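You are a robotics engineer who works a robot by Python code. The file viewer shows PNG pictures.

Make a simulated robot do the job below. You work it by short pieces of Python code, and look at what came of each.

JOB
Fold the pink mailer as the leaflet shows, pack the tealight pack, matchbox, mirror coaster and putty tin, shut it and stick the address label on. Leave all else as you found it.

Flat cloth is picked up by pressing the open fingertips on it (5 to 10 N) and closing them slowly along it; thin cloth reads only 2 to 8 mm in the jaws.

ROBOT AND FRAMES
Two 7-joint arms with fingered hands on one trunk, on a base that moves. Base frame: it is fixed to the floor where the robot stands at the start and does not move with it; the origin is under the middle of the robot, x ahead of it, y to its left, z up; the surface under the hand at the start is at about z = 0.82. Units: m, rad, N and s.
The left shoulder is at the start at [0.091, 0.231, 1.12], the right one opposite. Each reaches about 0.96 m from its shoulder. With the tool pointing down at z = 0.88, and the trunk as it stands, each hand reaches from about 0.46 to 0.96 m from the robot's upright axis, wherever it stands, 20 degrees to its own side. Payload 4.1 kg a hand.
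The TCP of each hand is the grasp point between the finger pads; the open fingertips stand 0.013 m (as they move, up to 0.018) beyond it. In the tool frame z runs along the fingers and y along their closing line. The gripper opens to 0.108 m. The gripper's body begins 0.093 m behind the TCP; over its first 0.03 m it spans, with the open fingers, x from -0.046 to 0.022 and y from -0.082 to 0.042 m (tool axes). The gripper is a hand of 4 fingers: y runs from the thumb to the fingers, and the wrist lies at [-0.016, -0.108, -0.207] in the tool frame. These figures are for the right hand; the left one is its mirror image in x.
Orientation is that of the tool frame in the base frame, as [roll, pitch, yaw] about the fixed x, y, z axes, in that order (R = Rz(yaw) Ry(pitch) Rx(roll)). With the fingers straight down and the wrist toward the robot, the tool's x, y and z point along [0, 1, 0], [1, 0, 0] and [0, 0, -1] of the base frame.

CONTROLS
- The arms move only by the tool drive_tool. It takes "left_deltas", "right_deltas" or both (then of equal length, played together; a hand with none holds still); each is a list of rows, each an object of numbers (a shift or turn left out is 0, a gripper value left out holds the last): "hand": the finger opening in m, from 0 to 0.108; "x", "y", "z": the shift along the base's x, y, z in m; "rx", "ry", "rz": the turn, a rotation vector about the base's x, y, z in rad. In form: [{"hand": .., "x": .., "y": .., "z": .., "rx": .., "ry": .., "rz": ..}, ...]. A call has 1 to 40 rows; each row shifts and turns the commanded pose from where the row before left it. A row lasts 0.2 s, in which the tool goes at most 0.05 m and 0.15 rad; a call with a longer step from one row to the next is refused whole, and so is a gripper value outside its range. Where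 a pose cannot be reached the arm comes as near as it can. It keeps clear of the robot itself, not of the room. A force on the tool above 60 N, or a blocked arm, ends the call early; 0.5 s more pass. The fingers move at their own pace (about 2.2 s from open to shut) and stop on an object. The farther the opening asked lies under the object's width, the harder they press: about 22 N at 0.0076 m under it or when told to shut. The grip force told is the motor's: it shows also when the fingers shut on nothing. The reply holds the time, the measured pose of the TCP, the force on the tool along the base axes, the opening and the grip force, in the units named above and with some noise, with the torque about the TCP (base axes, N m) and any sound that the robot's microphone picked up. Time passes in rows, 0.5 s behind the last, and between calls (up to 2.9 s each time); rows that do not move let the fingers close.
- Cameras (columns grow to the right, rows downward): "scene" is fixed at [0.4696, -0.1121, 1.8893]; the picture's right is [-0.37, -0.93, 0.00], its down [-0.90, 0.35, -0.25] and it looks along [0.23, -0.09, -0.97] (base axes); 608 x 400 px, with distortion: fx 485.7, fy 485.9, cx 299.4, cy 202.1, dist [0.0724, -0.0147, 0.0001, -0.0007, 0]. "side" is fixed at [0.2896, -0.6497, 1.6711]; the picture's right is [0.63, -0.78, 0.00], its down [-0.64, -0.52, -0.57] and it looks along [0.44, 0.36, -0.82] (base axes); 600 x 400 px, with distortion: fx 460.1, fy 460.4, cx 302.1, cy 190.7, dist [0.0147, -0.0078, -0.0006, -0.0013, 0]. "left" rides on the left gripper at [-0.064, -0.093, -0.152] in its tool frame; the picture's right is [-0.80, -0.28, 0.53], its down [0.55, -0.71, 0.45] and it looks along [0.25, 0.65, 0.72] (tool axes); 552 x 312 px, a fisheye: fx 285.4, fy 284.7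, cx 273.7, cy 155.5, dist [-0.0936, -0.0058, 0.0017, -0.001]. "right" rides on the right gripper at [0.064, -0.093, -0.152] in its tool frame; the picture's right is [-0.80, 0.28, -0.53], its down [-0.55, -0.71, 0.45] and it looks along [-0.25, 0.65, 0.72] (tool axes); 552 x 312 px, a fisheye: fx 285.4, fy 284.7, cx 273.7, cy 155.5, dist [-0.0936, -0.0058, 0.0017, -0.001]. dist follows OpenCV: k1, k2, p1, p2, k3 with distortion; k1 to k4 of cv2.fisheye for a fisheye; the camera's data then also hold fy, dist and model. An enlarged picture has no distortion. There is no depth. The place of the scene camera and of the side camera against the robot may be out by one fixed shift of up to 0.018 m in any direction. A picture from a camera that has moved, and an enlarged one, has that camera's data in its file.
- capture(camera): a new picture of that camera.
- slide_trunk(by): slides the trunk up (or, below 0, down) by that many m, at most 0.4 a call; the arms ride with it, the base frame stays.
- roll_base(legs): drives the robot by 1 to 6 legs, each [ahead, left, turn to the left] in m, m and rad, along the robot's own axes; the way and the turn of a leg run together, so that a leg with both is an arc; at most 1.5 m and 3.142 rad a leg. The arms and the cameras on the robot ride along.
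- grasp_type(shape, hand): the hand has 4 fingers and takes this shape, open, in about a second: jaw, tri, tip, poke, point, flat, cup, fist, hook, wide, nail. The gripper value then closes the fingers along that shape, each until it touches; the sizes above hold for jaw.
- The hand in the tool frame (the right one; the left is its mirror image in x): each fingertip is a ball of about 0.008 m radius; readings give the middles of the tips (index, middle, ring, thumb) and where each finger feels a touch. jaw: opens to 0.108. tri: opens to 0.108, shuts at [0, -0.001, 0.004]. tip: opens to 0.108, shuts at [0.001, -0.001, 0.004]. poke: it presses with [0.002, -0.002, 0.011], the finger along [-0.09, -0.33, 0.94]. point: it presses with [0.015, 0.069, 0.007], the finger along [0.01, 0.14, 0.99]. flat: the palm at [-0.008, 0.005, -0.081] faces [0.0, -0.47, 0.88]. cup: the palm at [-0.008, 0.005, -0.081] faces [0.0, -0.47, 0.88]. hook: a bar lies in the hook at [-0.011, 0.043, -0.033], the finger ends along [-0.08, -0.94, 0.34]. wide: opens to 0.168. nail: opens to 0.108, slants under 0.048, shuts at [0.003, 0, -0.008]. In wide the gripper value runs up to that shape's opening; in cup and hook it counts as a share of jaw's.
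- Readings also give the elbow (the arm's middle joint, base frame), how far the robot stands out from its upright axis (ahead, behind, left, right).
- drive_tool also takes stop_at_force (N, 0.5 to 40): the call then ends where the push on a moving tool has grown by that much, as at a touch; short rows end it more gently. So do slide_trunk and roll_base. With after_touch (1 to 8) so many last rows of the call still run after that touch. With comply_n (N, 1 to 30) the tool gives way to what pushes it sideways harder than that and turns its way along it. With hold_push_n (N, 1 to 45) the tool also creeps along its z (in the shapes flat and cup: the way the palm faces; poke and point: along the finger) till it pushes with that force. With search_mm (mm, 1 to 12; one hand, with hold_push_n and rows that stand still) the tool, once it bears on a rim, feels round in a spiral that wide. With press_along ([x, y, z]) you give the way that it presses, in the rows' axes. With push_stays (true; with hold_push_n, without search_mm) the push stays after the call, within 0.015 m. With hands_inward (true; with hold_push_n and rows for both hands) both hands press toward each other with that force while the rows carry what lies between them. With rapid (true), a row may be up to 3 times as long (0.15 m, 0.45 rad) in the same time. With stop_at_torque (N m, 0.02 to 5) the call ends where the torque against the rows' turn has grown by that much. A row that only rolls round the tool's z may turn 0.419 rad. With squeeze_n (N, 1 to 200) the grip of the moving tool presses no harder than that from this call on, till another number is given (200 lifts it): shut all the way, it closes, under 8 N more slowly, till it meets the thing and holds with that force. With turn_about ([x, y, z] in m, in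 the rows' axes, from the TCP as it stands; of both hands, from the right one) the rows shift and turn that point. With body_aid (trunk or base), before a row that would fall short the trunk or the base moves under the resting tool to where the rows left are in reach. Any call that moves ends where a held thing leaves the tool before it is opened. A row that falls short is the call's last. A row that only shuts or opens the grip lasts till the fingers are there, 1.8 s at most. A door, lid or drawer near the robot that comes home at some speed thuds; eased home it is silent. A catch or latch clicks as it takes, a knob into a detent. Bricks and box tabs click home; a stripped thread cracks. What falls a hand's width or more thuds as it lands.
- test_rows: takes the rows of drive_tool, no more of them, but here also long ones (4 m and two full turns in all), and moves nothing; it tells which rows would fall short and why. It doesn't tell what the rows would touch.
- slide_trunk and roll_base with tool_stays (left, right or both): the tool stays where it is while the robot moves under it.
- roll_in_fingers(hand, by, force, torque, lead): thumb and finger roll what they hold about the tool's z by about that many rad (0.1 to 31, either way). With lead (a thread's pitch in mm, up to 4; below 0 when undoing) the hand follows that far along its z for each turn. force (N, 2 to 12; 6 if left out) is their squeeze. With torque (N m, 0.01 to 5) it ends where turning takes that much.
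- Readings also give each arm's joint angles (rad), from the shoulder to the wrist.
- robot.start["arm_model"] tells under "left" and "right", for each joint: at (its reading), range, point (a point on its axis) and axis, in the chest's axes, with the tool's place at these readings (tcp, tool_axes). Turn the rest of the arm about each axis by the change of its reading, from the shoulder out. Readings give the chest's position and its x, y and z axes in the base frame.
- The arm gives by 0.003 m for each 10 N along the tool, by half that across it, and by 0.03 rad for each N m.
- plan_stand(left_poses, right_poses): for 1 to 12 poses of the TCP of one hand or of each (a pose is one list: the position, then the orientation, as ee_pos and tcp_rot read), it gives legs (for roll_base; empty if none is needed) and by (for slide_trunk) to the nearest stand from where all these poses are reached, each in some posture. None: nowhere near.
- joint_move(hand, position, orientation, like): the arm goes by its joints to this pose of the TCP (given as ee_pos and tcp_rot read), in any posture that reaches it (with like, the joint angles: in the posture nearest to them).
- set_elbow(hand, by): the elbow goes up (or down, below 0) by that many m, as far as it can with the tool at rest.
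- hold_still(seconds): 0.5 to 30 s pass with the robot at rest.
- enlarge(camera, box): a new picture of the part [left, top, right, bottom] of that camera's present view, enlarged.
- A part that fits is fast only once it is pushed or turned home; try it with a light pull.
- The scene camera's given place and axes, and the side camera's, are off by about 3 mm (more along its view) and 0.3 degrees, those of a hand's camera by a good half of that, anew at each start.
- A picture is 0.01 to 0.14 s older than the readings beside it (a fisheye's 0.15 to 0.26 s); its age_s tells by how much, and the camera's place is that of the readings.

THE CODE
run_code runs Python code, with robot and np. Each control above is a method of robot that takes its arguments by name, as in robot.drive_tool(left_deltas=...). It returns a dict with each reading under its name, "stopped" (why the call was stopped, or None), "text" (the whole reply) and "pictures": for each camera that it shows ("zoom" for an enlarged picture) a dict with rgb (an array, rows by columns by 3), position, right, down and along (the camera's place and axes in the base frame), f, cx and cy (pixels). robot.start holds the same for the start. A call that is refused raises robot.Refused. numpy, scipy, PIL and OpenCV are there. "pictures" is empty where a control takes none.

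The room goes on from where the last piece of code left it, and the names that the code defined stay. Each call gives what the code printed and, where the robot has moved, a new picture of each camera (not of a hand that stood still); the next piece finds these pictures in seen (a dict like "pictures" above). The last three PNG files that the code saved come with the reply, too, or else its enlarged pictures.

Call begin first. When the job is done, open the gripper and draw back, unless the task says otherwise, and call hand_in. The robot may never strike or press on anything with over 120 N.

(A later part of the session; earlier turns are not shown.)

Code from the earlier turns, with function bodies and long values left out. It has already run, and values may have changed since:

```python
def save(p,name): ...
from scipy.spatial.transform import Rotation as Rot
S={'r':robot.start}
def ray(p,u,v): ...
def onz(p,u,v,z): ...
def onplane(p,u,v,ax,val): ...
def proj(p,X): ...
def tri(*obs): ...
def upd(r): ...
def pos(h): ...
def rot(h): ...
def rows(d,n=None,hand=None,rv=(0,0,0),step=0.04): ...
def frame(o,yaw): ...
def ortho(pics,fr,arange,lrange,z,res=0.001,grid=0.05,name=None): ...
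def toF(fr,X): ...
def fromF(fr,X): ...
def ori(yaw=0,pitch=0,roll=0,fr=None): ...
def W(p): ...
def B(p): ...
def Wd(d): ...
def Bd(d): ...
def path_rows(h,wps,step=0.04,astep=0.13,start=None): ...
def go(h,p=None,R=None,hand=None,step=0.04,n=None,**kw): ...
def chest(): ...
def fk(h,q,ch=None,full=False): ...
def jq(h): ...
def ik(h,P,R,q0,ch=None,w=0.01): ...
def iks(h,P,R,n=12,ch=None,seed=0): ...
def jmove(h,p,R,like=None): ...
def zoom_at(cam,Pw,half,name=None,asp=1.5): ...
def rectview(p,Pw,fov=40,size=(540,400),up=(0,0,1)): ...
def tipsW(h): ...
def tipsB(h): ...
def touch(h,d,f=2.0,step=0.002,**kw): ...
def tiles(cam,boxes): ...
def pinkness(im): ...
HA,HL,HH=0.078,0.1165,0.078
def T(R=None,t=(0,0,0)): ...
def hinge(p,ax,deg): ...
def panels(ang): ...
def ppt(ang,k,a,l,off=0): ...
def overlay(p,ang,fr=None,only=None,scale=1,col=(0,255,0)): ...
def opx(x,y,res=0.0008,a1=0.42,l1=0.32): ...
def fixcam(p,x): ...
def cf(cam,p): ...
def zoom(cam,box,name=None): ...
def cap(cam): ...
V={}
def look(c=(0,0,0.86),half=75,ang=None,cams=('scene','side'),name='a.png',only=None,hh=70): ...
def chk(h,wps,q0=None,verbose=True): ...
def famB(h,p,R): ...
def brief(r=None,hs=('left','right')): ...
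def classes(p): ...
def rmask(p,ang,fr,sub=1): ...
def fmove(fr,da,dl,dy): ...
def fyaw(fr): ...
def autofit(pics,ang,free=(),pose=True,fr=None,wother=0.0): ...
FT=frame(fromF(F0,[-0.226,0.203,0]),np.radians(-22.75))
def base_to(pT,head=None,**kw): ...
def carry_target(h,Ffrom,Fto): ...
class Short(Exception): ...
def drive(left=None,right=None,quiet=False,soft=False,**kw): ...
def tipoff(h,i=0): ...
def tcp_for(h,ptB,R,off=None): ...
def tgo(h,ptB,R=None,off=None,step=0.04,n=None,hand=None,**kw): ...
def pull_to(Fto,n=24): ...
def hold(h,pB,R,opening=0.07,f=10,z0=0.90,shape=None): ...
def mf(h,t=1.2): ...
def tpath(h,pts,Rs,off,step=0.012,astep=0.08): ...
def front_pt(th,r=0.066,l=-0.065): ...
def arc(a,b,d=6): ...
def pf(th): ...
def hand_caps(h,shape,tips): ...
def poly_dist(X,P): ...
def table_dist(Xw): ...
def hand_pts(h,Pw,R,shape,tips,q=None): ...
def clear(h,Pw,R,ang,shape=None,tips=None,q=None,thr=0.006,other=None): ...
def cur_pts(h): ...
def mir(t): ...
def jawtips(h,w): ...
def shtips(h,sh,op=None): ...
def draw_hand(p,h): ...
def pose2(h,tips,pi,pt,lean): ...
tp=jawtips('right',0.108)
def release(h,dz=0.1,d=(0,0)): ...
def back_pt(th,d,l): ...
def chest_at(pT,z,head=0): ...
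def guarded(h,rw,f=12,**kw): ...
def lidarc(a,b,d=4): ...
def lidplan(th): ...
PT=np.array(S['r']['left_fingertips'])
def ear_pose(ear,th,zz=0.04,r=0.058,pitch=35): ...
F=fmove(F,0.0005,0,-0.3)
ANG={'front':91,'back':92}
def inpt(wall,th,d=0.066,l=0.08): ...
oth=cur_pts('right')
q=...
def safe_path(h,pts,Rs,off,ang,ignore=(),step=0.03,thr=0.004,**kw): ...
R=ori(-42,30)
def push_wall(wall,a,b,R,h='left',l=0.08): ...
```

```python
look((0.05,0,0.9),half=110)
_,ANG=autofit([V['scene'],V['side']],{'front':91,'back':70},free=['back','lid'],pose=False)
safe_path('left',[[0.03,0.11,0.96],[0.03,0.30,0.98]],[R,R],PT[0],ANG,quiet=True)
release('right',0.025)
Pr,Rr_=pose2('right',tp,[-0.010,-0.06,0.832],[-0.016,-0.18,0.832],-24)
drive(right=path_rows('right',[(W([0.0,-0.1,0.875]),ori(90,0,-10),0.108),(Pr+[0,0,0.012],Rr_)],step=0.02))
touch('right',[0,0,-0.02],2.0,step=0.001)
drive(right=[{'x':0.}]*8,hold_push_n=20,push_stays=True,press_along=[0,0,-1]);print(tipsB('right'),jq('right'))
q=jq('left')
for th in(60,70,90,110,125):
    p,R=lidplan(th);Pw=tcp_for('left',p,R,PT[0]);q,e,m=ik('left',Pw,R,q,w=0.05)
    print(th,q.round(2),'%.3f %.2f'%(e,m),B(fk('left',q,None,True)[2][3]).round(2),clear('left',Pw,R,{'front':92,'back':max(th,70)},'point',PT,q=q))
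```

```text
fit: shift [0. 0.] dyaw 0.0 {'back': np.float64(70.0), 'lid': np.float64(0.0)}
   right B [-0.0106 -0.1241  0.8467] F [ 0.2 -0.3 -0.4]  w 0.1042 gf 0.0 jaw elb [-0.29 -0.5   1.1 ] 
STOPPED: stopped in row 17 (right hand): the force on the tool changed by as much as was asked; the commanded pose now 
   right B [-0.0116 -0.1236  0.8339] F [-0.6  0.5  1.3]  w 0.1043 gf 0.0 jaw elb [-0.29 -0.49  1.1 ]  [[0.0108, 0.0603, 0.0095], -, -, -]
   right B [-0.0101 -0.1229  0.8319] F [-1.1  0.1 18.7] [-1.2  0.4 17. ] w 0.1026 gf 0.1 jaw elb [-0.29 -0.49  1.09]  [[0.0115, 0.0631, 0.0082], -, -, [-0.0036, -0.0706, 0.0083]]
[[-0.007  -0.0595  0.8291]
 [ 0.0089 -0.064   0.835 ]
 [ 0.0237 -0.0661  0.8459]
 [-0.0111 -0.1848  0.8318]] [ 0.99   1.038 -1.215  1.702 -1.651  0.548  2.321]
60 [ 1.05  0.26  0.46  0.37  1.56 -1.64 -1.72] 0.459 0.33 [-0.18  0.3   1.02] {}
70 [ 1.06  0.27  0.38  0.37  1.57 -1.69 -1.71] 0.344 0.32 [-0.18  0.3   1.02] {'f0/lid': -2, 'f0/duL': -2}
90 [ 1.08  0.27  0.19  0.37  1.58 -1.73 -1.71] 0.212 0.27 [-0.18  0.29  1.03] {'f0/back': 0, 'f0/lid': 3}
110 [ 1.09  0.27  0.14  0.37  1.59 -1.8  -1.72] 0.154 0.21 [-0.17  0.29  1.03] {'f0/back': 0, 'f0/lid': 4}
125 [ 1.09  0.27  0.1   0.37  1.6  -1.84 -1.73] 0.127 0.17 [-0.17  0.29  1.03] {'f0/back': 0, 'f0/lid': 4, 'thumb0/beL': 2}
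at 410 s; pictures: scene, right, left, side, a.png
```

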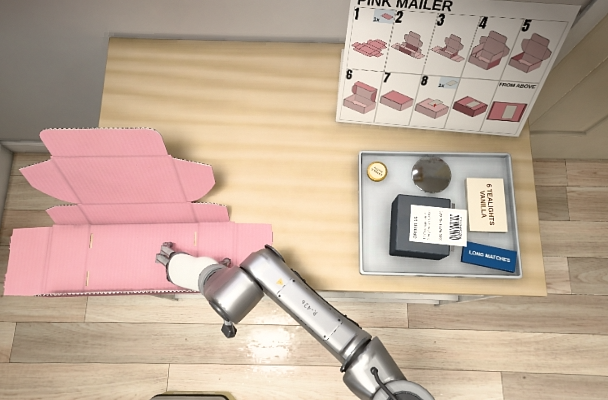

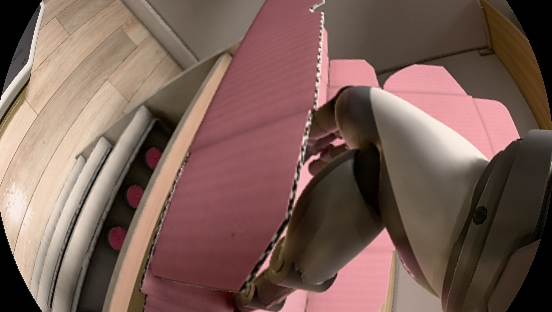

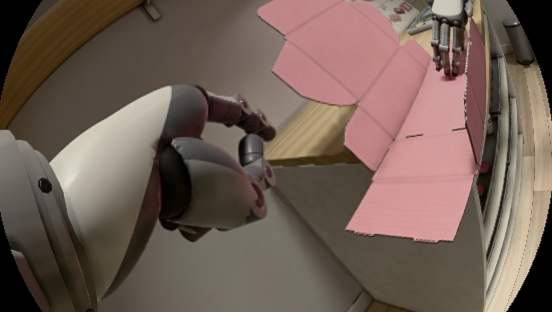

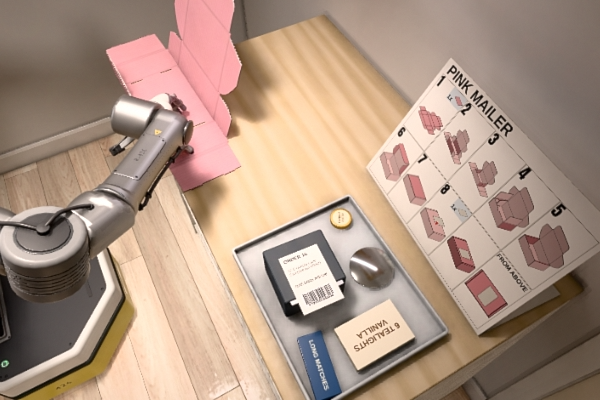

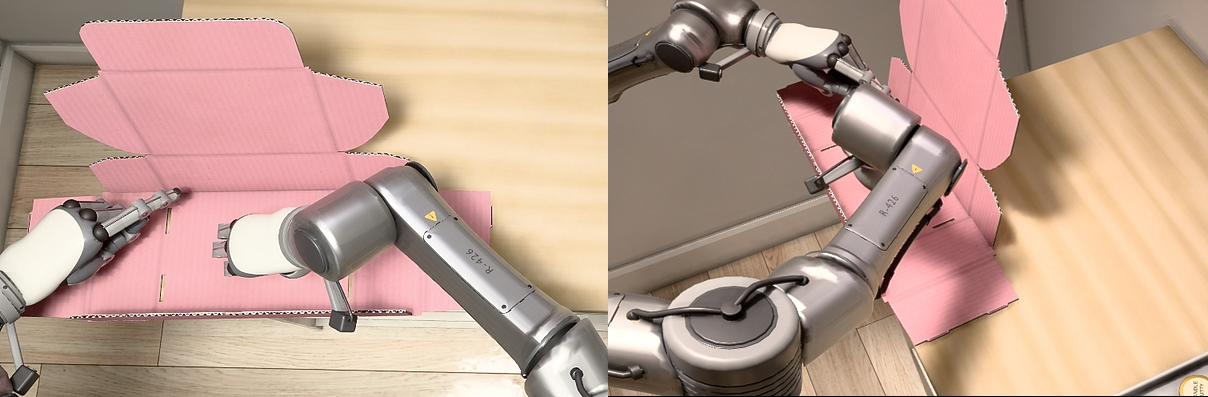

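```python
def unpress(h,dz=0.015):
    z0=pos(h)[2]
    drive(**{h:rows([0,0,dz],n=3)},quiet=True,soft=True)
    if pos(h)[2]<z0+dz-0.006: drive(**{h:rows([0,0,z0+dz-pos(h)[2]],n=2)},quiet=True,soft=True)
def repress(h,f=20):
    touch(h,[0,0,-0.025],2.0,step=0.001,quiet=True)
    drive(**{h:[{'x':0.}]*8},hold_push_n=f,push_stays=True,press_along=[0,0,-1])
unpress('right')
base_to((-0.46,-0.08),tool_stays='both')
r=upd(robot.slide_trunk(by=float(1.11-chest()[0][2]),tool_stays='both'));brief(r)
repress('right')
ANG={'front':88,'back':70}
p0,R0l=lidplan(58);p0=back_pt(55,0.085,0.075)
safe_path('left',[[0.08,0.32,0.98],[p0[0],0.25,p0[2]+0.02],p0],[ori(-70,45),R0l,R0l],PT[0],ANG)
def lidplan(th):
    d=np.interp(th,[55,80],[0.085,0.068]);l=np.interp(th,[55,90],[0.075,0.06])
    return back_pt(th,d,l),ori(np.interp(th,[45,90,125],[-90,-101,-108]),np.interp(th,[45,90,125],[68,50,47]))
lidarc(55,90);lidarc(90,110);lidarc(110,121)
look((0.03,0,0.9),half=100,ang={'front':88,'back':116})
lidarc(121,72)
look((0.03,0,0.9),half=110)
_,ANG=autofit([V['scene'],V['side']],{'front':88,'back':85},free=['back'],pose=False)
look((0.03,0,0.9),half=100,ang=ANG,name='b.png')
```

```text
left B [-0.0048  0.3516  0.9439] F [ 1.5 -0.2 -1.3]  w 0.1036 gf 0.0 point elb [-0.44  0.62  0.94] 
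   right B [-0.0105 -0.121   0.8483] F [ 0.4 -0.7  1.1]  w 0.1025 gf 0.0 jaw elb [-0.26 -0.51  1.13] 
base in table frame [-0.4613 -0.0802  0.    ] 0.6911248874633067
   left B [-0.0067  0.3511  0.945 ] F [1.2 0.9 0.4]  w 0.1036 gf 0.0 point elb [-0.42  0.64  0.92] 
   right B [-0.0108 -0.123   0.8484] F [ 0.3 -0.2 -0.2]  w 0.1025 gf 0.1 jaw elb [-0.27 -0.51  1.1 ] 
STOPPED: stopped in row 17 (right hand): the force on the tool changed by as much as was asked; the commanded pose now 
   right B [-0.0117 -0.1225  0.8337] F [ 0.   0.4 -0.6]  w 0.1025 gf 0.0 jaw elb [-0.26 -0.51  1.1 ] 
   right B [-0.0111 -0.1198  0.8318] F [-0.3 -0.8 20.5] [ 0.3 -0.6 17.6] w 0.1017 gf 0.0 jaw elb [-0.26 -0.51  1.1 ]  [[0.0118, 0.0667, 0.009], -, -, [-0.0042, -0.0704, 0.0087]]
   left B [0.1516 0.1011 0.8223] F [ 0.2 -0.2  0.2]  w 0.1036 gf 0.1 point elb [-0.16  0.38  0.85] 
90 [ 0.68  0.28 -0.32] [0.0913 0.0598 0.8889] [0.089 0.06  0.889] [-0.01   -0.1211  0.8329] [-0.16  0.41  0.86]
110 [ 1.56 -0.25 -0.01] [0.0638 0.0598 0.8898] [0.0651 0.06   0.8887] [-0.01   -0.1211  0.8329] [-0.16  0.42  0.87]
121 [1.33 0.28 1.55] [0.0522 0.0598 0.8859] [0.0524 0.06   0.885 ] [-0.01   -0.1211  0.8329] [-0.17  0.42  0.86]
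72 [-0.07 -0.11 -0.17] [0.11   0.0676 0.8848] [0.1112 0.0677 0.8874] [-0.01  -0.121  0.833] [-0.16  0.4   0.86]
fit: shift [0. 0.] dyaw 0.0 {'back': np.float64(87.2)}
at 447 s; pictures: scene, left, side, a.png, b.png
```

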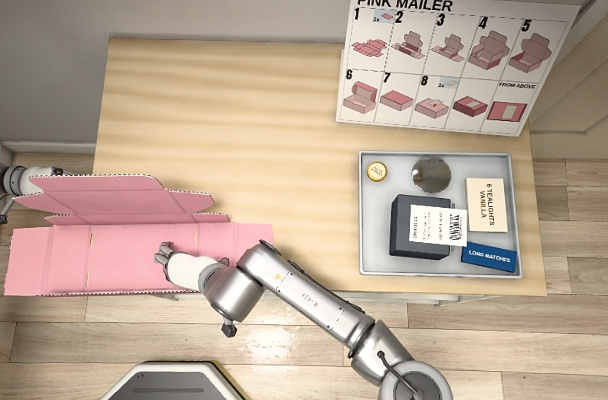

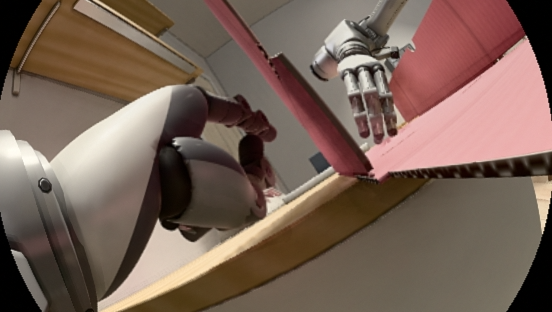

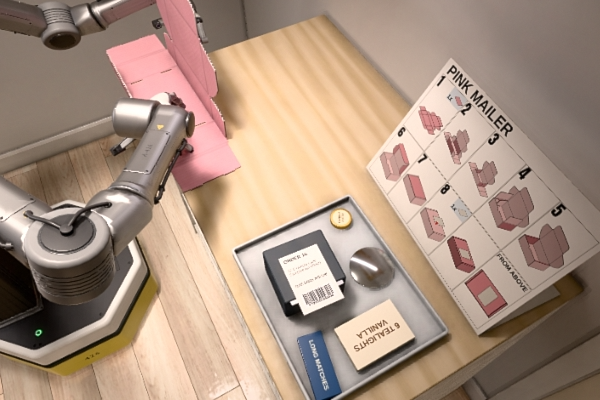

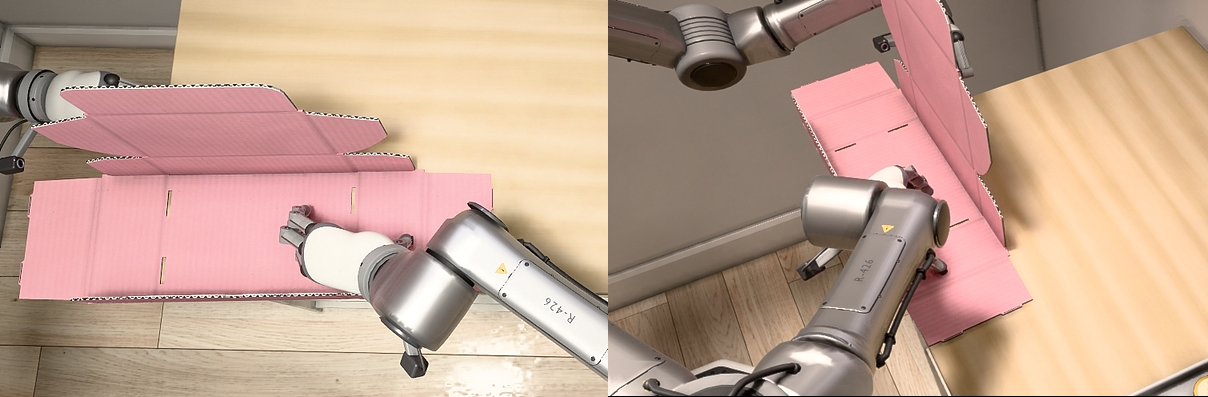

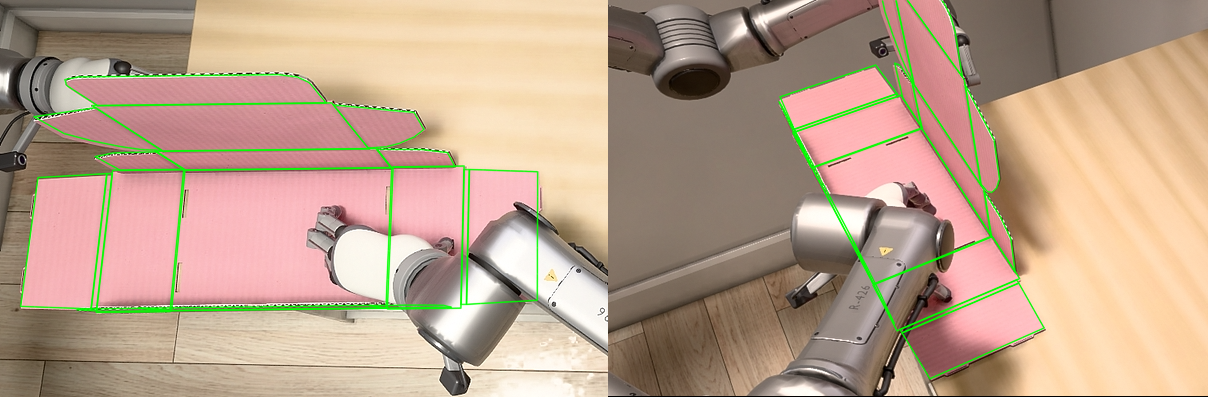

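```python
ANG={'front':88,'back':87}
def ear_pose(ear,th,zz=0.04,r=0.058,pitch=35):
    s=1 if ear[-1]=='L' else -1;fb=1 if ear[0]=='b' else -1
    a={'front':90,'back':89,ear:th}
    p=ppt(a,ear,fb*(HA+zz),s*(0.1155+r),-0.0105)
    yw=np.interp(th,[0,60,125],[100,88,76]) if fb==1 else np.interp(th,[0,60,125],[82,85,88])
    return p,ori(-s*yw,pitch)
def eararc(h,ear,a,b,off):
    pl=[ear_pose(ear,t) for t in arc(a,b,7)]
    guarded(h,tpath(h,[p for p,_ in pl],[R for _,R in pl],off,step=0.012),f=8)
    print(ear,b,mf(h,0.8),tipsB(h)[0],pl[-1][0])
PT=np.array(S['r']['left_fingertips'])
p,R=ear_pose('beL',-15)
safe_path('left',[[0.125,0.17,0.895],p],[ori(-100,40),R],PT[0],ANG,ignore=('f0/back',),step=0.02)
for a,b in((-15,30),(30,60),(60,90),(90,122)): eararc('left','beL',a,b,PT[0])
look((0.03,0.1,0.86),half=55,ang={**ANG,'beL':120},only=['back','beL','base'])
eararc('left','beL',122,70,PT[0])
look((0.03,0.1,0.86),half=55,ang={**ANG,'beL':90},only=['back','beL','base'],name='b.png')
```

```text
left B [0.1284 0.2209 0.8215] F [-0.4 -0.3  0.1]  w 0.1038 gf 0.1 point elb [-0.16  0.48  0.9 ] 
beL 30 [0.63 0.79 0.13] [0.0594 0.1714 0.8638] [0.0588 0.171  0.8613]
beL 60 [ 0.6   0.78 -0.21] [0.0333 0.1516 0.861 ] [0.0337 0.1536 0.8618]
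beL 90 [-0.04  0.71  0.17] [0.0233 0.1254 0.8622] [0.0207 0.126  0.862 ]
beL 122 [-0.29  0.62  0.24] [0.0251 0.0941 0.8654] [0.024  0.0937 0.8619]
beL 70 [ 0.17 -0.17 -0.07] [0.0285 0.1455 0.8618] [0.0278 0.1452 0.8619]
at 472 s; pictures: scene, left, side, a.png, b.png
```

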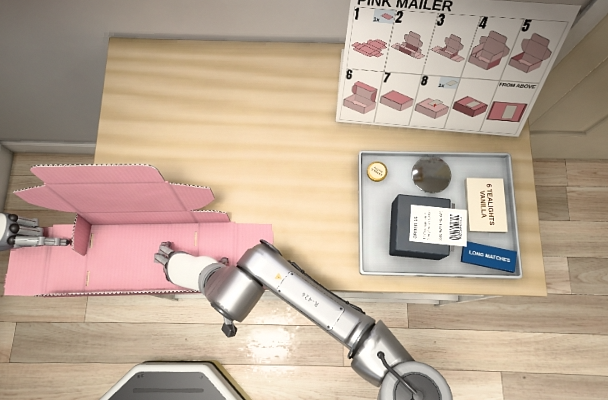

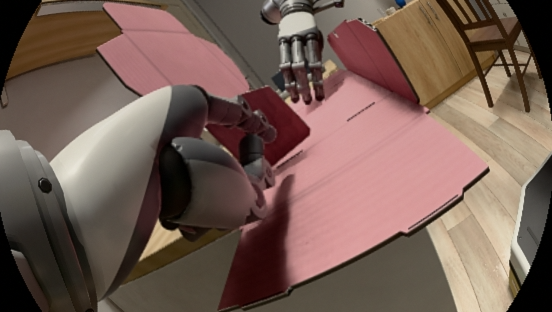

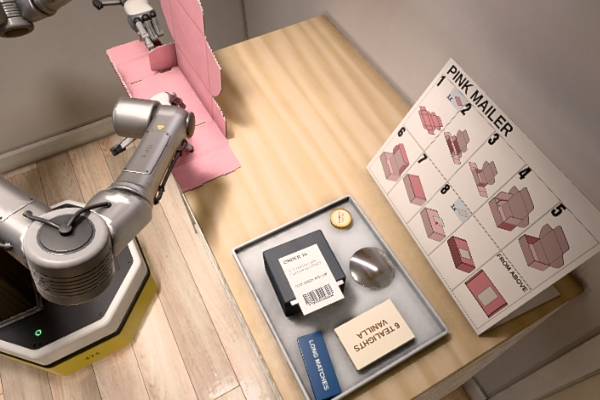

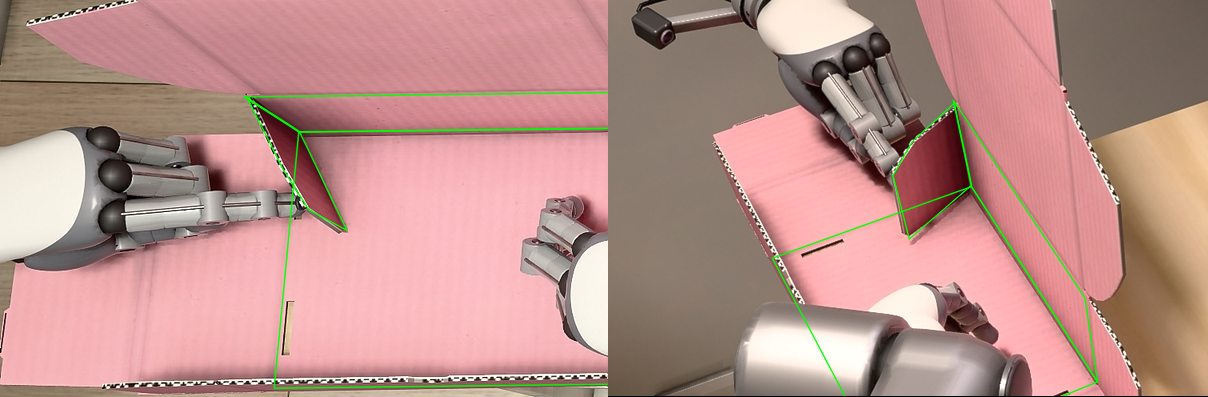

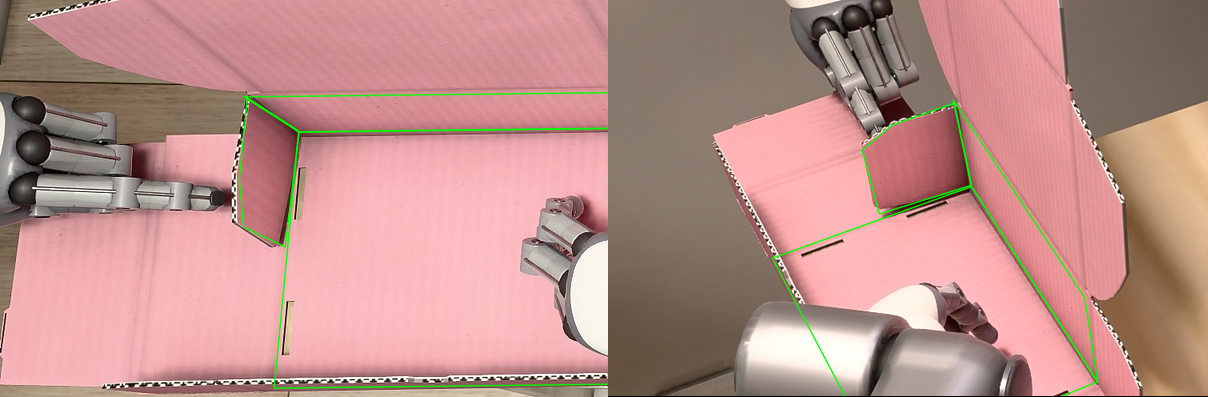

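```python
ANG['beL']=85
p,R=ear_pose('feL',-15)
q=jq('left')
for th in(-15,0,30,60,90,125):
    p_,R_=ear_pose('feL',th);Pw=tcp_for('left',p_,R_,PT[0]);q,e,m=ik('left',Pw,R_,q,w=0.05);print(th,q.round(2),'%.3f %.2f'%(e,m))
safe_path('left',[[0.0,0.225,0.875],[-0.105,0.22,0.87],p],[ori(-85,35),R,R],PT[0],ANG,step=0.025)
for a,b in((-15,45),(45,90),(90,123)): eararc('left','feL',a,b,PT[0])
eararc('left','feL',123,70,PT[0])
ANG['feL']=86
look((0.0,0.1,0.86),half=55,ang=ANG,only=['back','beL','base','front','feL'],name='b.png')
```

```text
-15 [ 0.02  0.91 -0.15  2.34  1.82 -0.96 -0.81] 0.001 0.18
0 [ 0.05  0.89 -0.14  2.29  1.83 -0.98 -0.82] 0.001 0.22
30 [ 0.15  0.85 -0.17  2.19  1.85 -1.04 -0.85] 0.001 0.32
60 [ 0.24  0.81 -0.22  2.11  1.84 -1.07 -0.85] 0.000 0.40
90 [ 0.32  0.77 -0.29  2.08  1.81 -1.06 -0.83] 0.000 0.44
125 [ 0.37  0.74 -0.37  2.09  1.76 -1.02 -0.79] 0.000 0.43
   left B [-0.0951  0.2258  0.8204] F [ 0.9 -0.2  0.3]  w 0.1037 gf 0.0 point elb [-0.41  0.57  0.84] 
feL 45 [-0.73  0.37 -0.5 ] [-0.0443  0.163   0.862 ] [-0.0444  0.1639  0.861 ]
feL 90 [0.07 0.52 0.32] [-0.0186  0.1284  0.8619] [-0.02   0.126  0.861]
feL 123 [ 0.2   1.06 -0.17] [-0.0231  0.0905  0.8608] [-0.0236  0.0927  0.861 ]
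feL 70 [ 0.31 -0.15 -0.04] [-0.0281  0.1463  0.862 ] [-0.0271  0.1452  0.861 ]
at 494 s; pictures: scene, left, side, b.png
```

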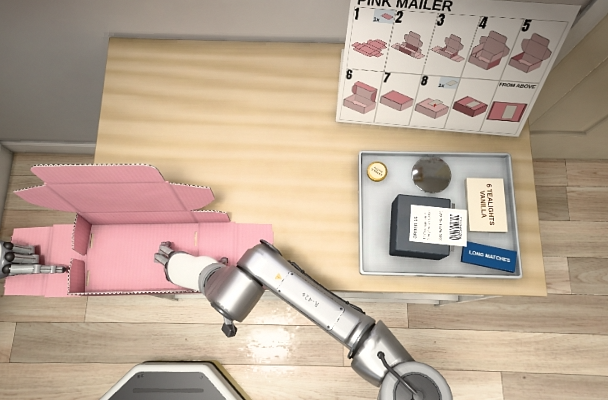

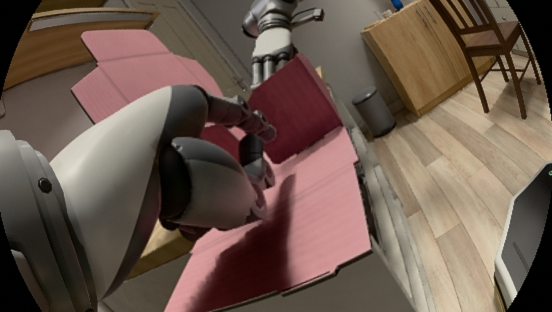

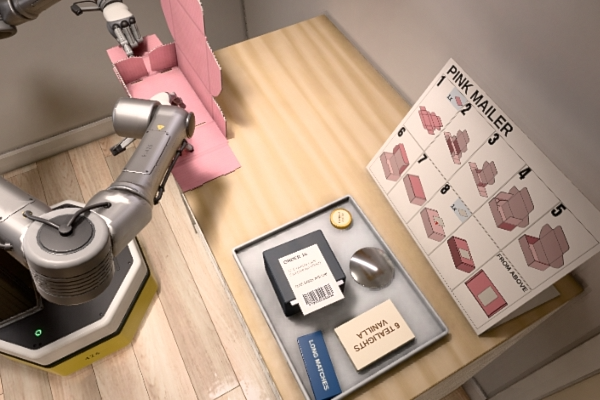

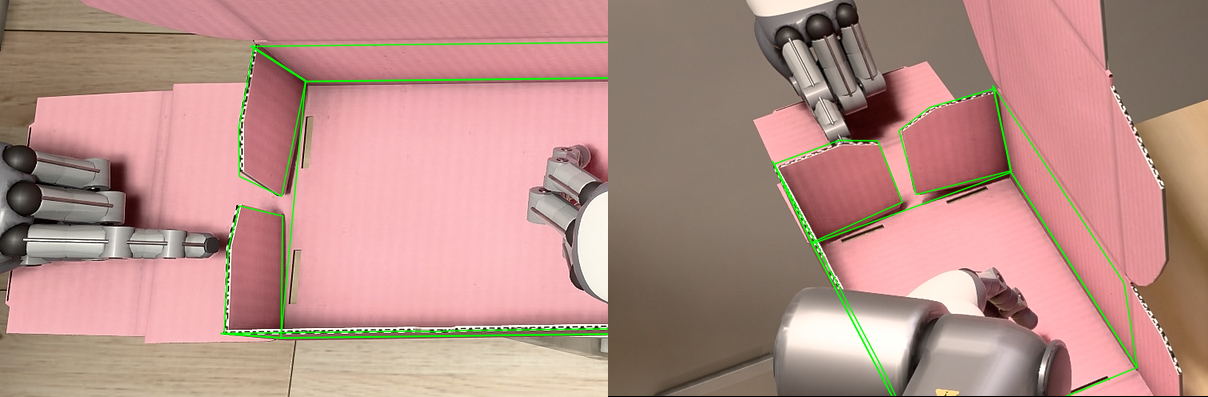

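```python
safe_path('left',[[-0.02,0.2,0.88],[-0.02,0.25,1.0]],[rot('left'),ori(-85,20)],PT[0],ANG,quiet=True)
Ts=zoom('scene',[350,140,540,290],'a.png');Td=zoom('side',[220,185,460,400],'b.png')
```

```text
at 500 s; pictures: scene, left, side, a.png, b.png
```

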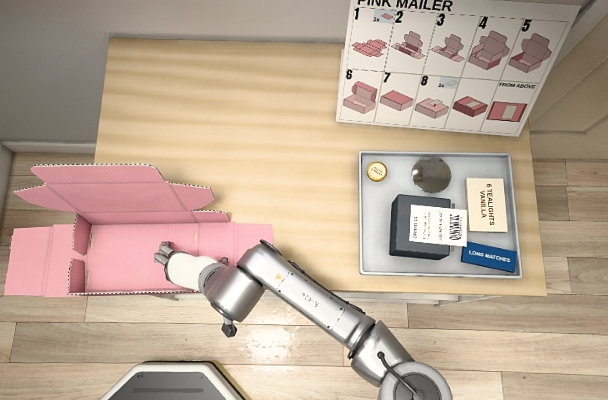

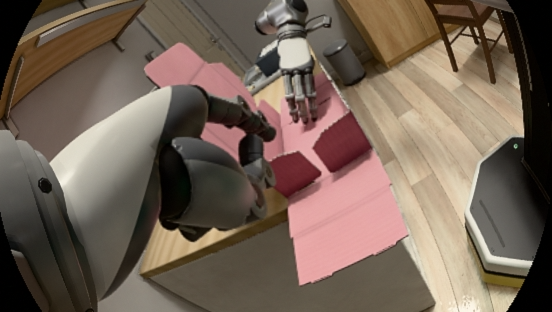

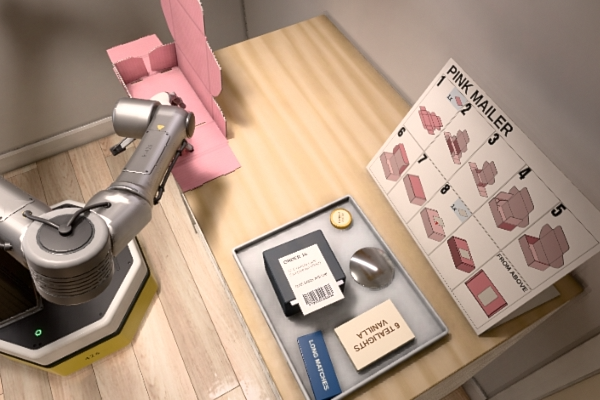

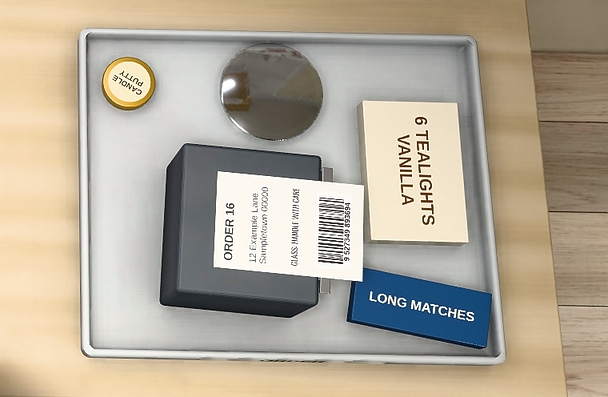

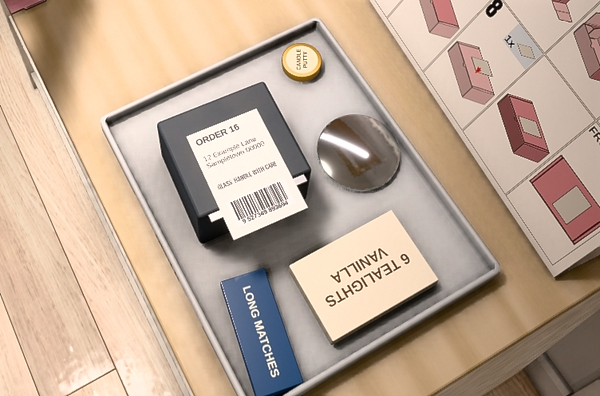

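```python
pairs={'tray BL':((81,31),(317,19)),'tray FL':((83,355),(102,120)),'tray BR':((474,37),(498,269)),
'label topL(ORDER)':((214,267),(186,137)),'label topR':((218,171),(253,109)),'label botR':((364,185),(307,207)),'label botL':((362,280),(232,240)),
'tea a':((363,101),(391,210)),'tea b':((457,103),(438,279)),'tea c':((468,242),(335,340)),'tea d':((371,240),(290,266)),
'match a':((358,266),(266,267)),'match d':((351,319),(221,281)),'match b':((492,293),(284,391)),'tin':((128,81),(301,59)),'mirror':((272,91),(358,152))}
OBJ={}
for k,(a,b) in pairs.items():
    X,e=tri((Ts,*a),(Td,*b));OBJ[k]=toF(FT,X);print(k,OBJ[k],e)
scf,sdf=cf('scene',seen['scene']),cf('side',seen['side'])
for k,a,b in(('leaf BL',(335,122),(366,168)),('leaf BR',(519,137),(478,335))):
    X,e=tri((scf,*a),(sdf,*b));print(k,toF(FT,X),e)
print(toF(FT,onplane(sdf,451,58,2,1.1)),toF(FT,onplane(sdf,451,58,2,1.05)))
```

```text
tray BL [ 0.3146 -0.6086  0.8343] [0.0012, 0.0012]
tray FL [ 0.0356 -0.6083  0.8305] [0.002, 0.002]
tray BR [ 0.3153 -0.9482  0.8372] [0.0008, 0.0008]
label topL(ORDER) [ 0.0968 -0.7021  0.9005] [0.0005, 0.0005]
label topR [ 0.172  -0.7073  0.9026] [0.0008, 0.0008]
label botR [ 0.165  -0.8225  0.9012] [0.0006, 0.0006]
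label botL [ 0.0882 -0.8164  0.9001] [0.0006, 0.0006]
tea a [ 0.2552 -0.848   0.8391] [0.0015, 0.0015]
tea b [ 0.2556 -0.9282  0.8386] [0.0017, 0.0017]
tea c [ 0.1359 -0.9284  0.8364] [0.0022, 0.0022]
tea d [ 0.135  -0.8478  0.8365] [0.0015, 0.0015]
match a [ 0.1137 -0.8366  0.8336] [0.0018, 0.0018]
match d [ 0.0686 -0.8278  0.8344] [0.001, 0.001]
match b [ 0.082  -0.9436  0.8377] [0.0091, 0.0091]
tin [ 0.2687 -0.6482  0.8367] [0.0009, 0.0009]
mirror [ 0.2656 -0.7739  0.8278] [0.0011, 0.0011]
leaf BL [ 0.3949 -0.5537  0.8185] [0.0021, 0.0021]
leaf BR [ 0.3634 -0.9787  0.8239] [0.0031, 0.0031]
[ 0.5335 -0.5746  1.1   ] [ 0.5837 -0.5333  1.05  ]
at 500 s; pictures: none, as the robot has not moved
```

```python
OBST={'tray':([0.033,-0.95,0.8],[0.318,-0.606,0.842]),'disp':([0.06,-0.825,0.8],[0.2,-0.665,0.903]),'leaf':([0.36,-1.0,0.8],[0.6,-0.55,1.12]),'wall':([0.6,-2,0],[1,1,2])}
_clear0=clear
def clear(h,Pw,R,ang,shape=None,tips=None,q=None,thr=0.006,other=None):
    res=_clear0(h,Pw,R,ang,shape,tips,q,thr,other)
    shape=shape or S['r'][h+'_shape'];tips=S['r'][h+'_fingertips'] if tips is None else tips
    for nm,X,rr in hand_pts(h,Pw,R,shape,tips,q):
        X=toF(FT,X)
        for k,(lo,hi) in OBST.items():
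            d=np.linalg.norm(np.maximum(np.maximum(np.array(lo)-X,X-np.array(hi)),0),axis=1).min()-rr
            if d<thr+0.008: res[nm+'/'+k]=min(res.get(nm+'/'+k,999),int(round(d*1000)))
    return res
release('right',0.03,(0.005,0))
go('right',[-0.01,-0.10,0.99],ori(90,0,-10),step=0.025,quiet=True)
go('right',[-0.03,-0.28,1.05],ori(80),quiet=True)
go('left',[-0.06,0.27,1.05],ori(-85),quiet=True)
base_to((-0.50,-0.17))
r=upd(robot.slide_trunk(by=float(1.22-chest()[0][2]),tool_stays='both'))
upd(robot.grasp_type(shape='point',hand='right'));upd(robot.grasp_type(shape='jaw',hand='left'))
PTR=np.array(S['r']['right_fingertips']);print(PTR)
for pitch in(25,):
  for ear in('beR','feR'):
    q=np.array([0.62,0.71,-0.36,1.66,2.03,-1.33,-1.07])
    for th in(-15,0,30,60,90,125):
        p,R=ear_pose(ear,th,pitch=pitch);Pw=tcp_for('right',p,R,PTR[0]);q,e,m=ik('right',Pw,R,q,w=0.05)
        print(ear,th,q.round(2),'%.3f %.2f'%(e,m),B(fk('right',q,None,True)[2][3]).round(2),clear('right',Pw,R,{**ANG,ear:max(th,0)},'point',PTR,q=q,thr=0.03))
```

```text
left B [-0.1036  0.1786  1.0522] F [ 0.3 -0.4  0.5]  w 0.1036 gf 0.0 point elb [-0.25  0.53  1.07] 
   right B [-0.0723 -0.3676  1.0512] F [-0.1 -0.1  0. ]  w 0.1054 gf 0.1 jaw elb [-0.37 -0.62  1.19] 
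base in table frame [-0.4999 -0.1722  0.    ] 0.3473502103848105
[[ 0.0146  0.0682  0.    ]
 [-0.0106 -0.0076 -0.0607]
 [-0.0271 -0.0103 -0.0678]
 [ 0.0118  0.0351 -0.0285]]
beR -15 [ 1.    0.5  -0.52  0.62  1.92 -1.62 -1.68] 0.002 0.39 [-0.15 -0.38  1.08] {'f0/beR': 13, 'thumb/beR': 29}
beR 0 [ 0.93  0.57 -0.57  0.8   1.98 -1.57 -1.61] 0.001 0.44 [-0.17 -0.41  1.06] {'f0/beR': -2, 'thumb/beR': 21}
beR 30 [ 0.72  0.69 -0.51  1.21  1.96 -1.4  -1.39] 0.001 0.61 [-0.23 -0.46  1.02] {'f0/beR': -2, 'f0/outR': 29, 'thumb/beR': 29}
beR 60 [ 0.57  0.72 -0.45  1.49  1.87 -1.25 -1.2 ] 0.000 0.75 [-0.28 -0.48  1.  ] {'f0/beR': -1, 'f0/outR': 30}
beR 90 [ 0.48  0.72 -0.45  1.68  1.76 -1.12 -1.04] 0.000 0.83 [-0.31 -0.49  0.98] {'f0/beR': 0}
beR 125 [ 0.45  0.71 -0.51  1.8   1.59 -0.96 -0.84] 0.000 0.71 [-0.32 -0.49  0.97] {'f0/beR': 0, 'f0/base': 30, 'f2/duR': 24, 'palm/duR': 23}
feR -15 [ 0.15  0.9  -0.33  2.04  1.78 -1.04 -1.01] 0.000 0.47 [-0.42 -0.55  0.98] {'f0/feR': 13, 'f1/feR': 23, 'f2/feR': 26, 'thumb/feR': 24}
feR 0 [ 0.18  0.89 -0.33  1.99  1.79 -1.07 -1.02] 0.000 0.52 [-0.41 -0.55  0.98] {'f0/feR': -2, 'f1/feR': 28, 'thumb/feR': 19}
feR 30 [ 0.28  0.85 -0.36  1.88  1.82 -1.12 -1.06] 0.000 0.63 [-0.38 -0.54  0.98] {'f0/feR': -2, 'f0/outR': 29, 'thumb/feR': 28}
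feR 60 [ 0.37  0.81 -0.41  1.8   1.82 -1.14 -1.07] 0.000 0.71 [-0.35 -0.52  0.98] {'f0/feR': -1, 'f0/outR': 29}
feR 90 [ 0.43  0.77 -0.46  1.77  1.79 -1.13 -1.06] 0.000 0.75 [-0.32 -0.5   0.98] {'f0/feR': -1, 'f0/outR': 29}
feR 125 [ 0.47  0.73 -0.52  1.79  1.76 -1.09 -1.02] 0.000 0.73 [-0.31 -0.49  0.98] {'f0/feR': 0, 'f0/base': 29}
at 515 s; pictures: scene, right, left, side
```

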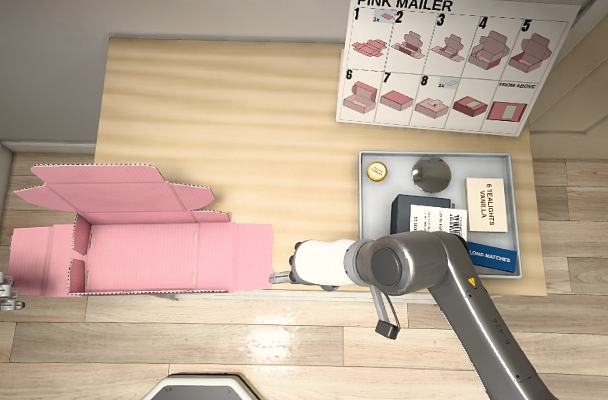

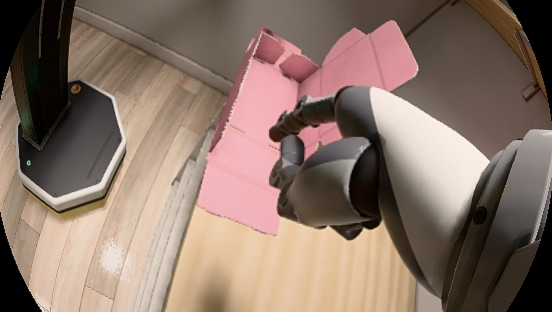

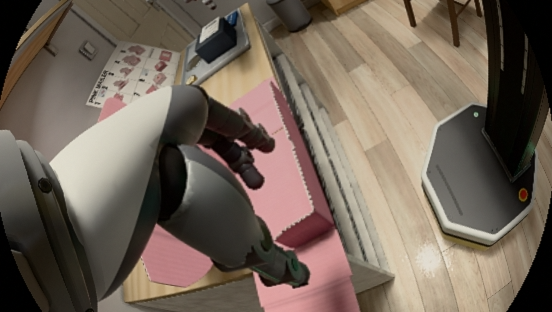

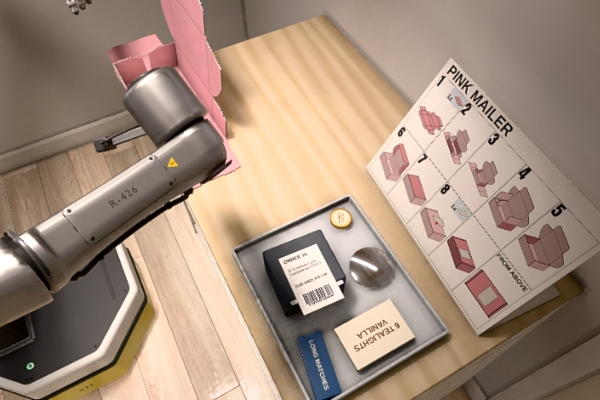

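```python
p=[-0.08,-0.45,1.13];R=ori(85,10)
go('right',p,R,quiet=True)
q,e,m=ik('right',W(p),R,np.array([0.9,1.2,-0.6,1.8,1.8,-1.1,-0.9]),w=0.05);print(q,e,m)
jmove('right',p,R,q)
look((0.03,0,0.9),half=110)
F,ANG=autofit([V['scene'],V['side']],{**ANG,'front':90},free=['back','beL','feL']);print(toF(FT,F[0]),fyaw(F)-fyaw(FT))
look((0.0,0,0.86),half=75,ang=ANG)
R=ori(-90,0,3)
print(clear('left',W([-0.01,0.03,0.834]),R,ANG,'jaw',jawtips('left',0.07),thr=0.02))
hold('left',(-0.01,0.03),R,0.07,15,1.0)
```

```text
[ 0.4885  1.5073 -0.071   1.7863  2.3538 -1.534  -0.9838] 0.0007676391424669822 0.4730977766570088
   right B [-0.0791 -0.4512  1.1314] F [-0.6 -0.1  0.1]  w 0.104 gf 0.0 point elb [-0.4  -0.63  1.22] 
   q [ 0.483  1.508 -0.047  1.792  2.36  -1.545 -0.972]
fit: shift [-0.0005 -0.002 ] dyaw 0.4 {'back': np.float64(84.0), 'beL': np.float64(85.0), 'feL': np.float64(98.0)}
[ 0.06   -0.1341  0.    ] 2.3249999999999993
{'f0/base': -2, 'f0/table': 0, 'f1/base': -1, 'f1/table': 1, 'f2/base': 3, 'f2/table': 6, 'thumb0/feL': 13, 'thumb/base': 0, 'thumb/table': 3}
STOPPED: stopped in row 9 (left hand): the force on the tool changed by as much as was asked; the commanded pose now li
   left B [-0.0102  0.0302  0.8373] F [ 0.2 -0.  -0.5]  w 0.0702 gf 0.0 jaw elb [-0.22  0.4   0.99] 
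   left B [-0.0094  0.0292  0.8366] F [-0.9  2.  14.9] [-0.8  1.5 13.5] w 0.0696 gf 0.1 jaw elb [-0.22  0.4   0.99]  [[-0.0132, 0.0453, 0.0133], -, -, [0.0012, -0.0478, 0.0119]]
at 529 s; pictures: scene, right, left, side, a.png
```

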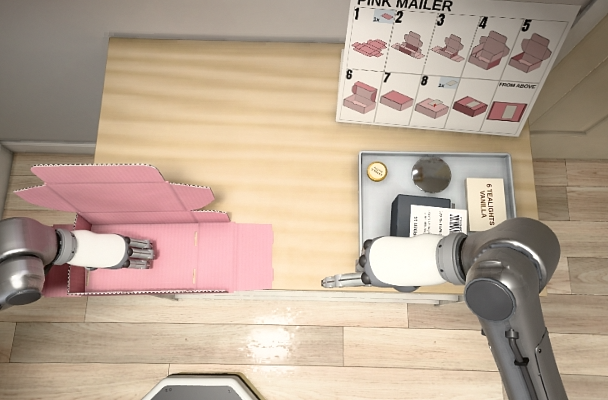

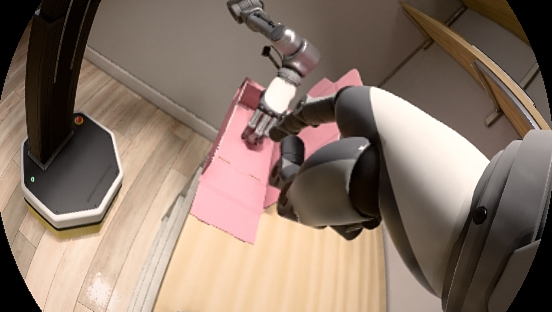

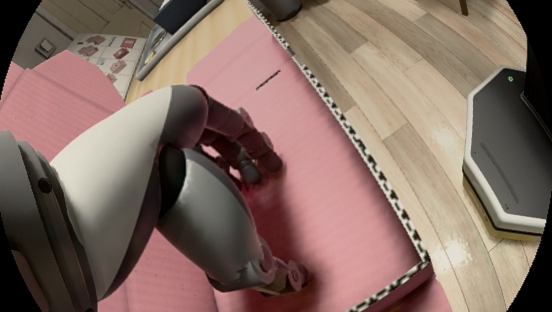

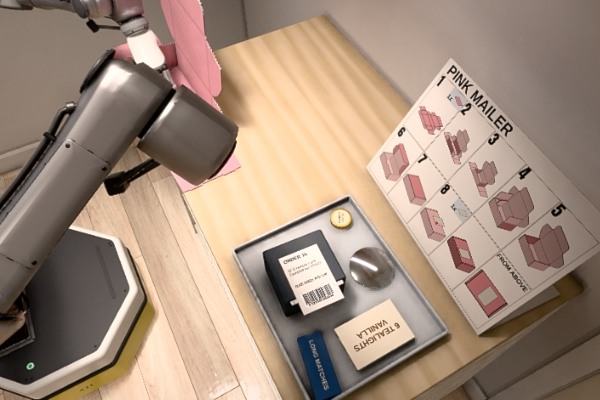

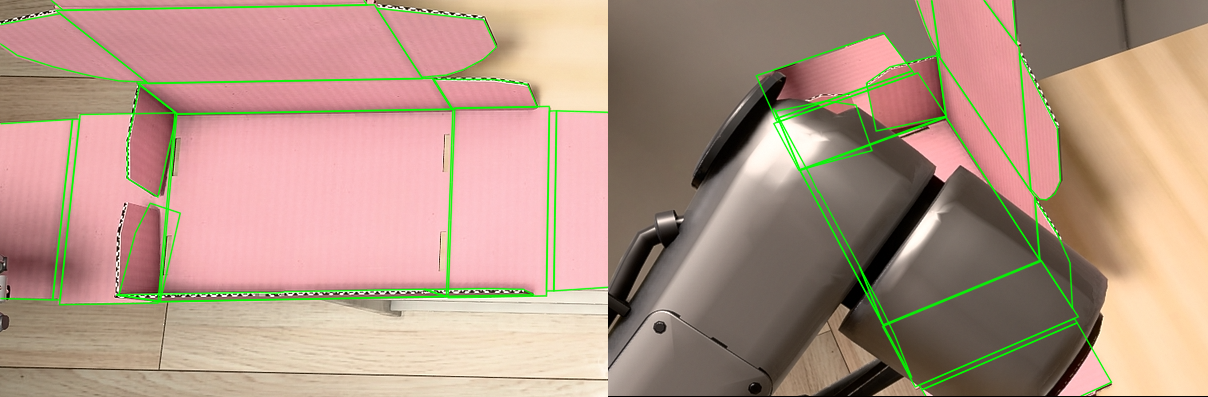

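```python
F=fmove(F,0,0.001,-0.25);ANG.update(front=89,back=85,beL=84,feL=85)
_ep=ear_pose
def ear_pose(ear,th): return _ep(ear,th,pitch=25)
p,R=ear_pose('beR',-18)
safe_path('right',[[0.04,-0.30,1.0],[0.115,-0.21,0.90],p],[ori(92,20),R,R],PTR[0],ANG,step=0.03)
for a,b in((-18,45),(45,90),(90,124)): eararc('right','beR',a,b,PTR[0])
eararc('right','beR',124,70,PTR[0]);ANG['beR']=87
p,R=ear_pose('feR',-15)
safe_path('right',[[0.0,-0.225,0.875],[-0.105,-0.22,0.87],p],[ori(85,25),R,R],PTR[0],ANG,step=0.025)
for a,b in((-15,45),(45,90),(90,124)): eararc('right','feR',a,b,PTR[0])
eararc('right','feR',124,70,PTR[0]);ANG['feR']=87
safe_path('right',[[-0.03,-0.22,0.88],[-0.08,-0.36,0.96]],[rot('right'),ori(60,25)],PTR[0],ANG,quiet=True)
look((0.0,-0.05,0.86),half=65,ang=ANG,name='b.png')
```

```text
right B [ 0.132  -0.2253  0.8322] F [ 0.  -0.3 -0.8]  w 0.104 gf 0.1 point elb [-0.15 -0.38  1.07] 
beR 45 [ 0.34 -1.12  0.02] [ 0.0465 -0.1639  0.8594] [ 0.0451 -0.1639  0.8616]
beR 90 [ 0.29 -1.3   0.  ] [ 0.0174 -0.1253  0.8642] [ 0.0207 -0.126   0.862 ]
beR 124 [ 0.05 -0.96  0.23] [ 0.025  -0.0904  0.8619] [ 0.0248 -0.0918  0.8619]
beR 70 [ 0.14  0.01 -0.22] [ 0.0269 -0.1457  0.8614] [ 0.0278 -0.1452  0.8619]
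   right B [-0.0958 -0.2326  0.8331] F [ 0.  -0.4  0.1]  w 0.1037 gf 0.1 point elb [-0.42 -0.55  0.99] 
feR 45 [-0.73 -0.59  0.4 ] [-0.0451 -0.1665  0.8606] [-0.0444 -0.1639  0.861 ]
feR 90 [-0.14 -0.78 -0.25] [-0.0191 -0.1265  0.8615] [-0.02  -0.126  0.861]
feR 124 [ 0.11 -1.08 -0.13] [-0.0249 -0.0918  0.859 ] [-0.024  -0.0918  0.861 ]
feR 70 [ 0.3  -0.09 -0.01] [-0.028  -0.1445  0.8606] [-0.0271 -0.1452  0.861 ]
at 567 s; pictures: scene, right, left, side, b.png
```

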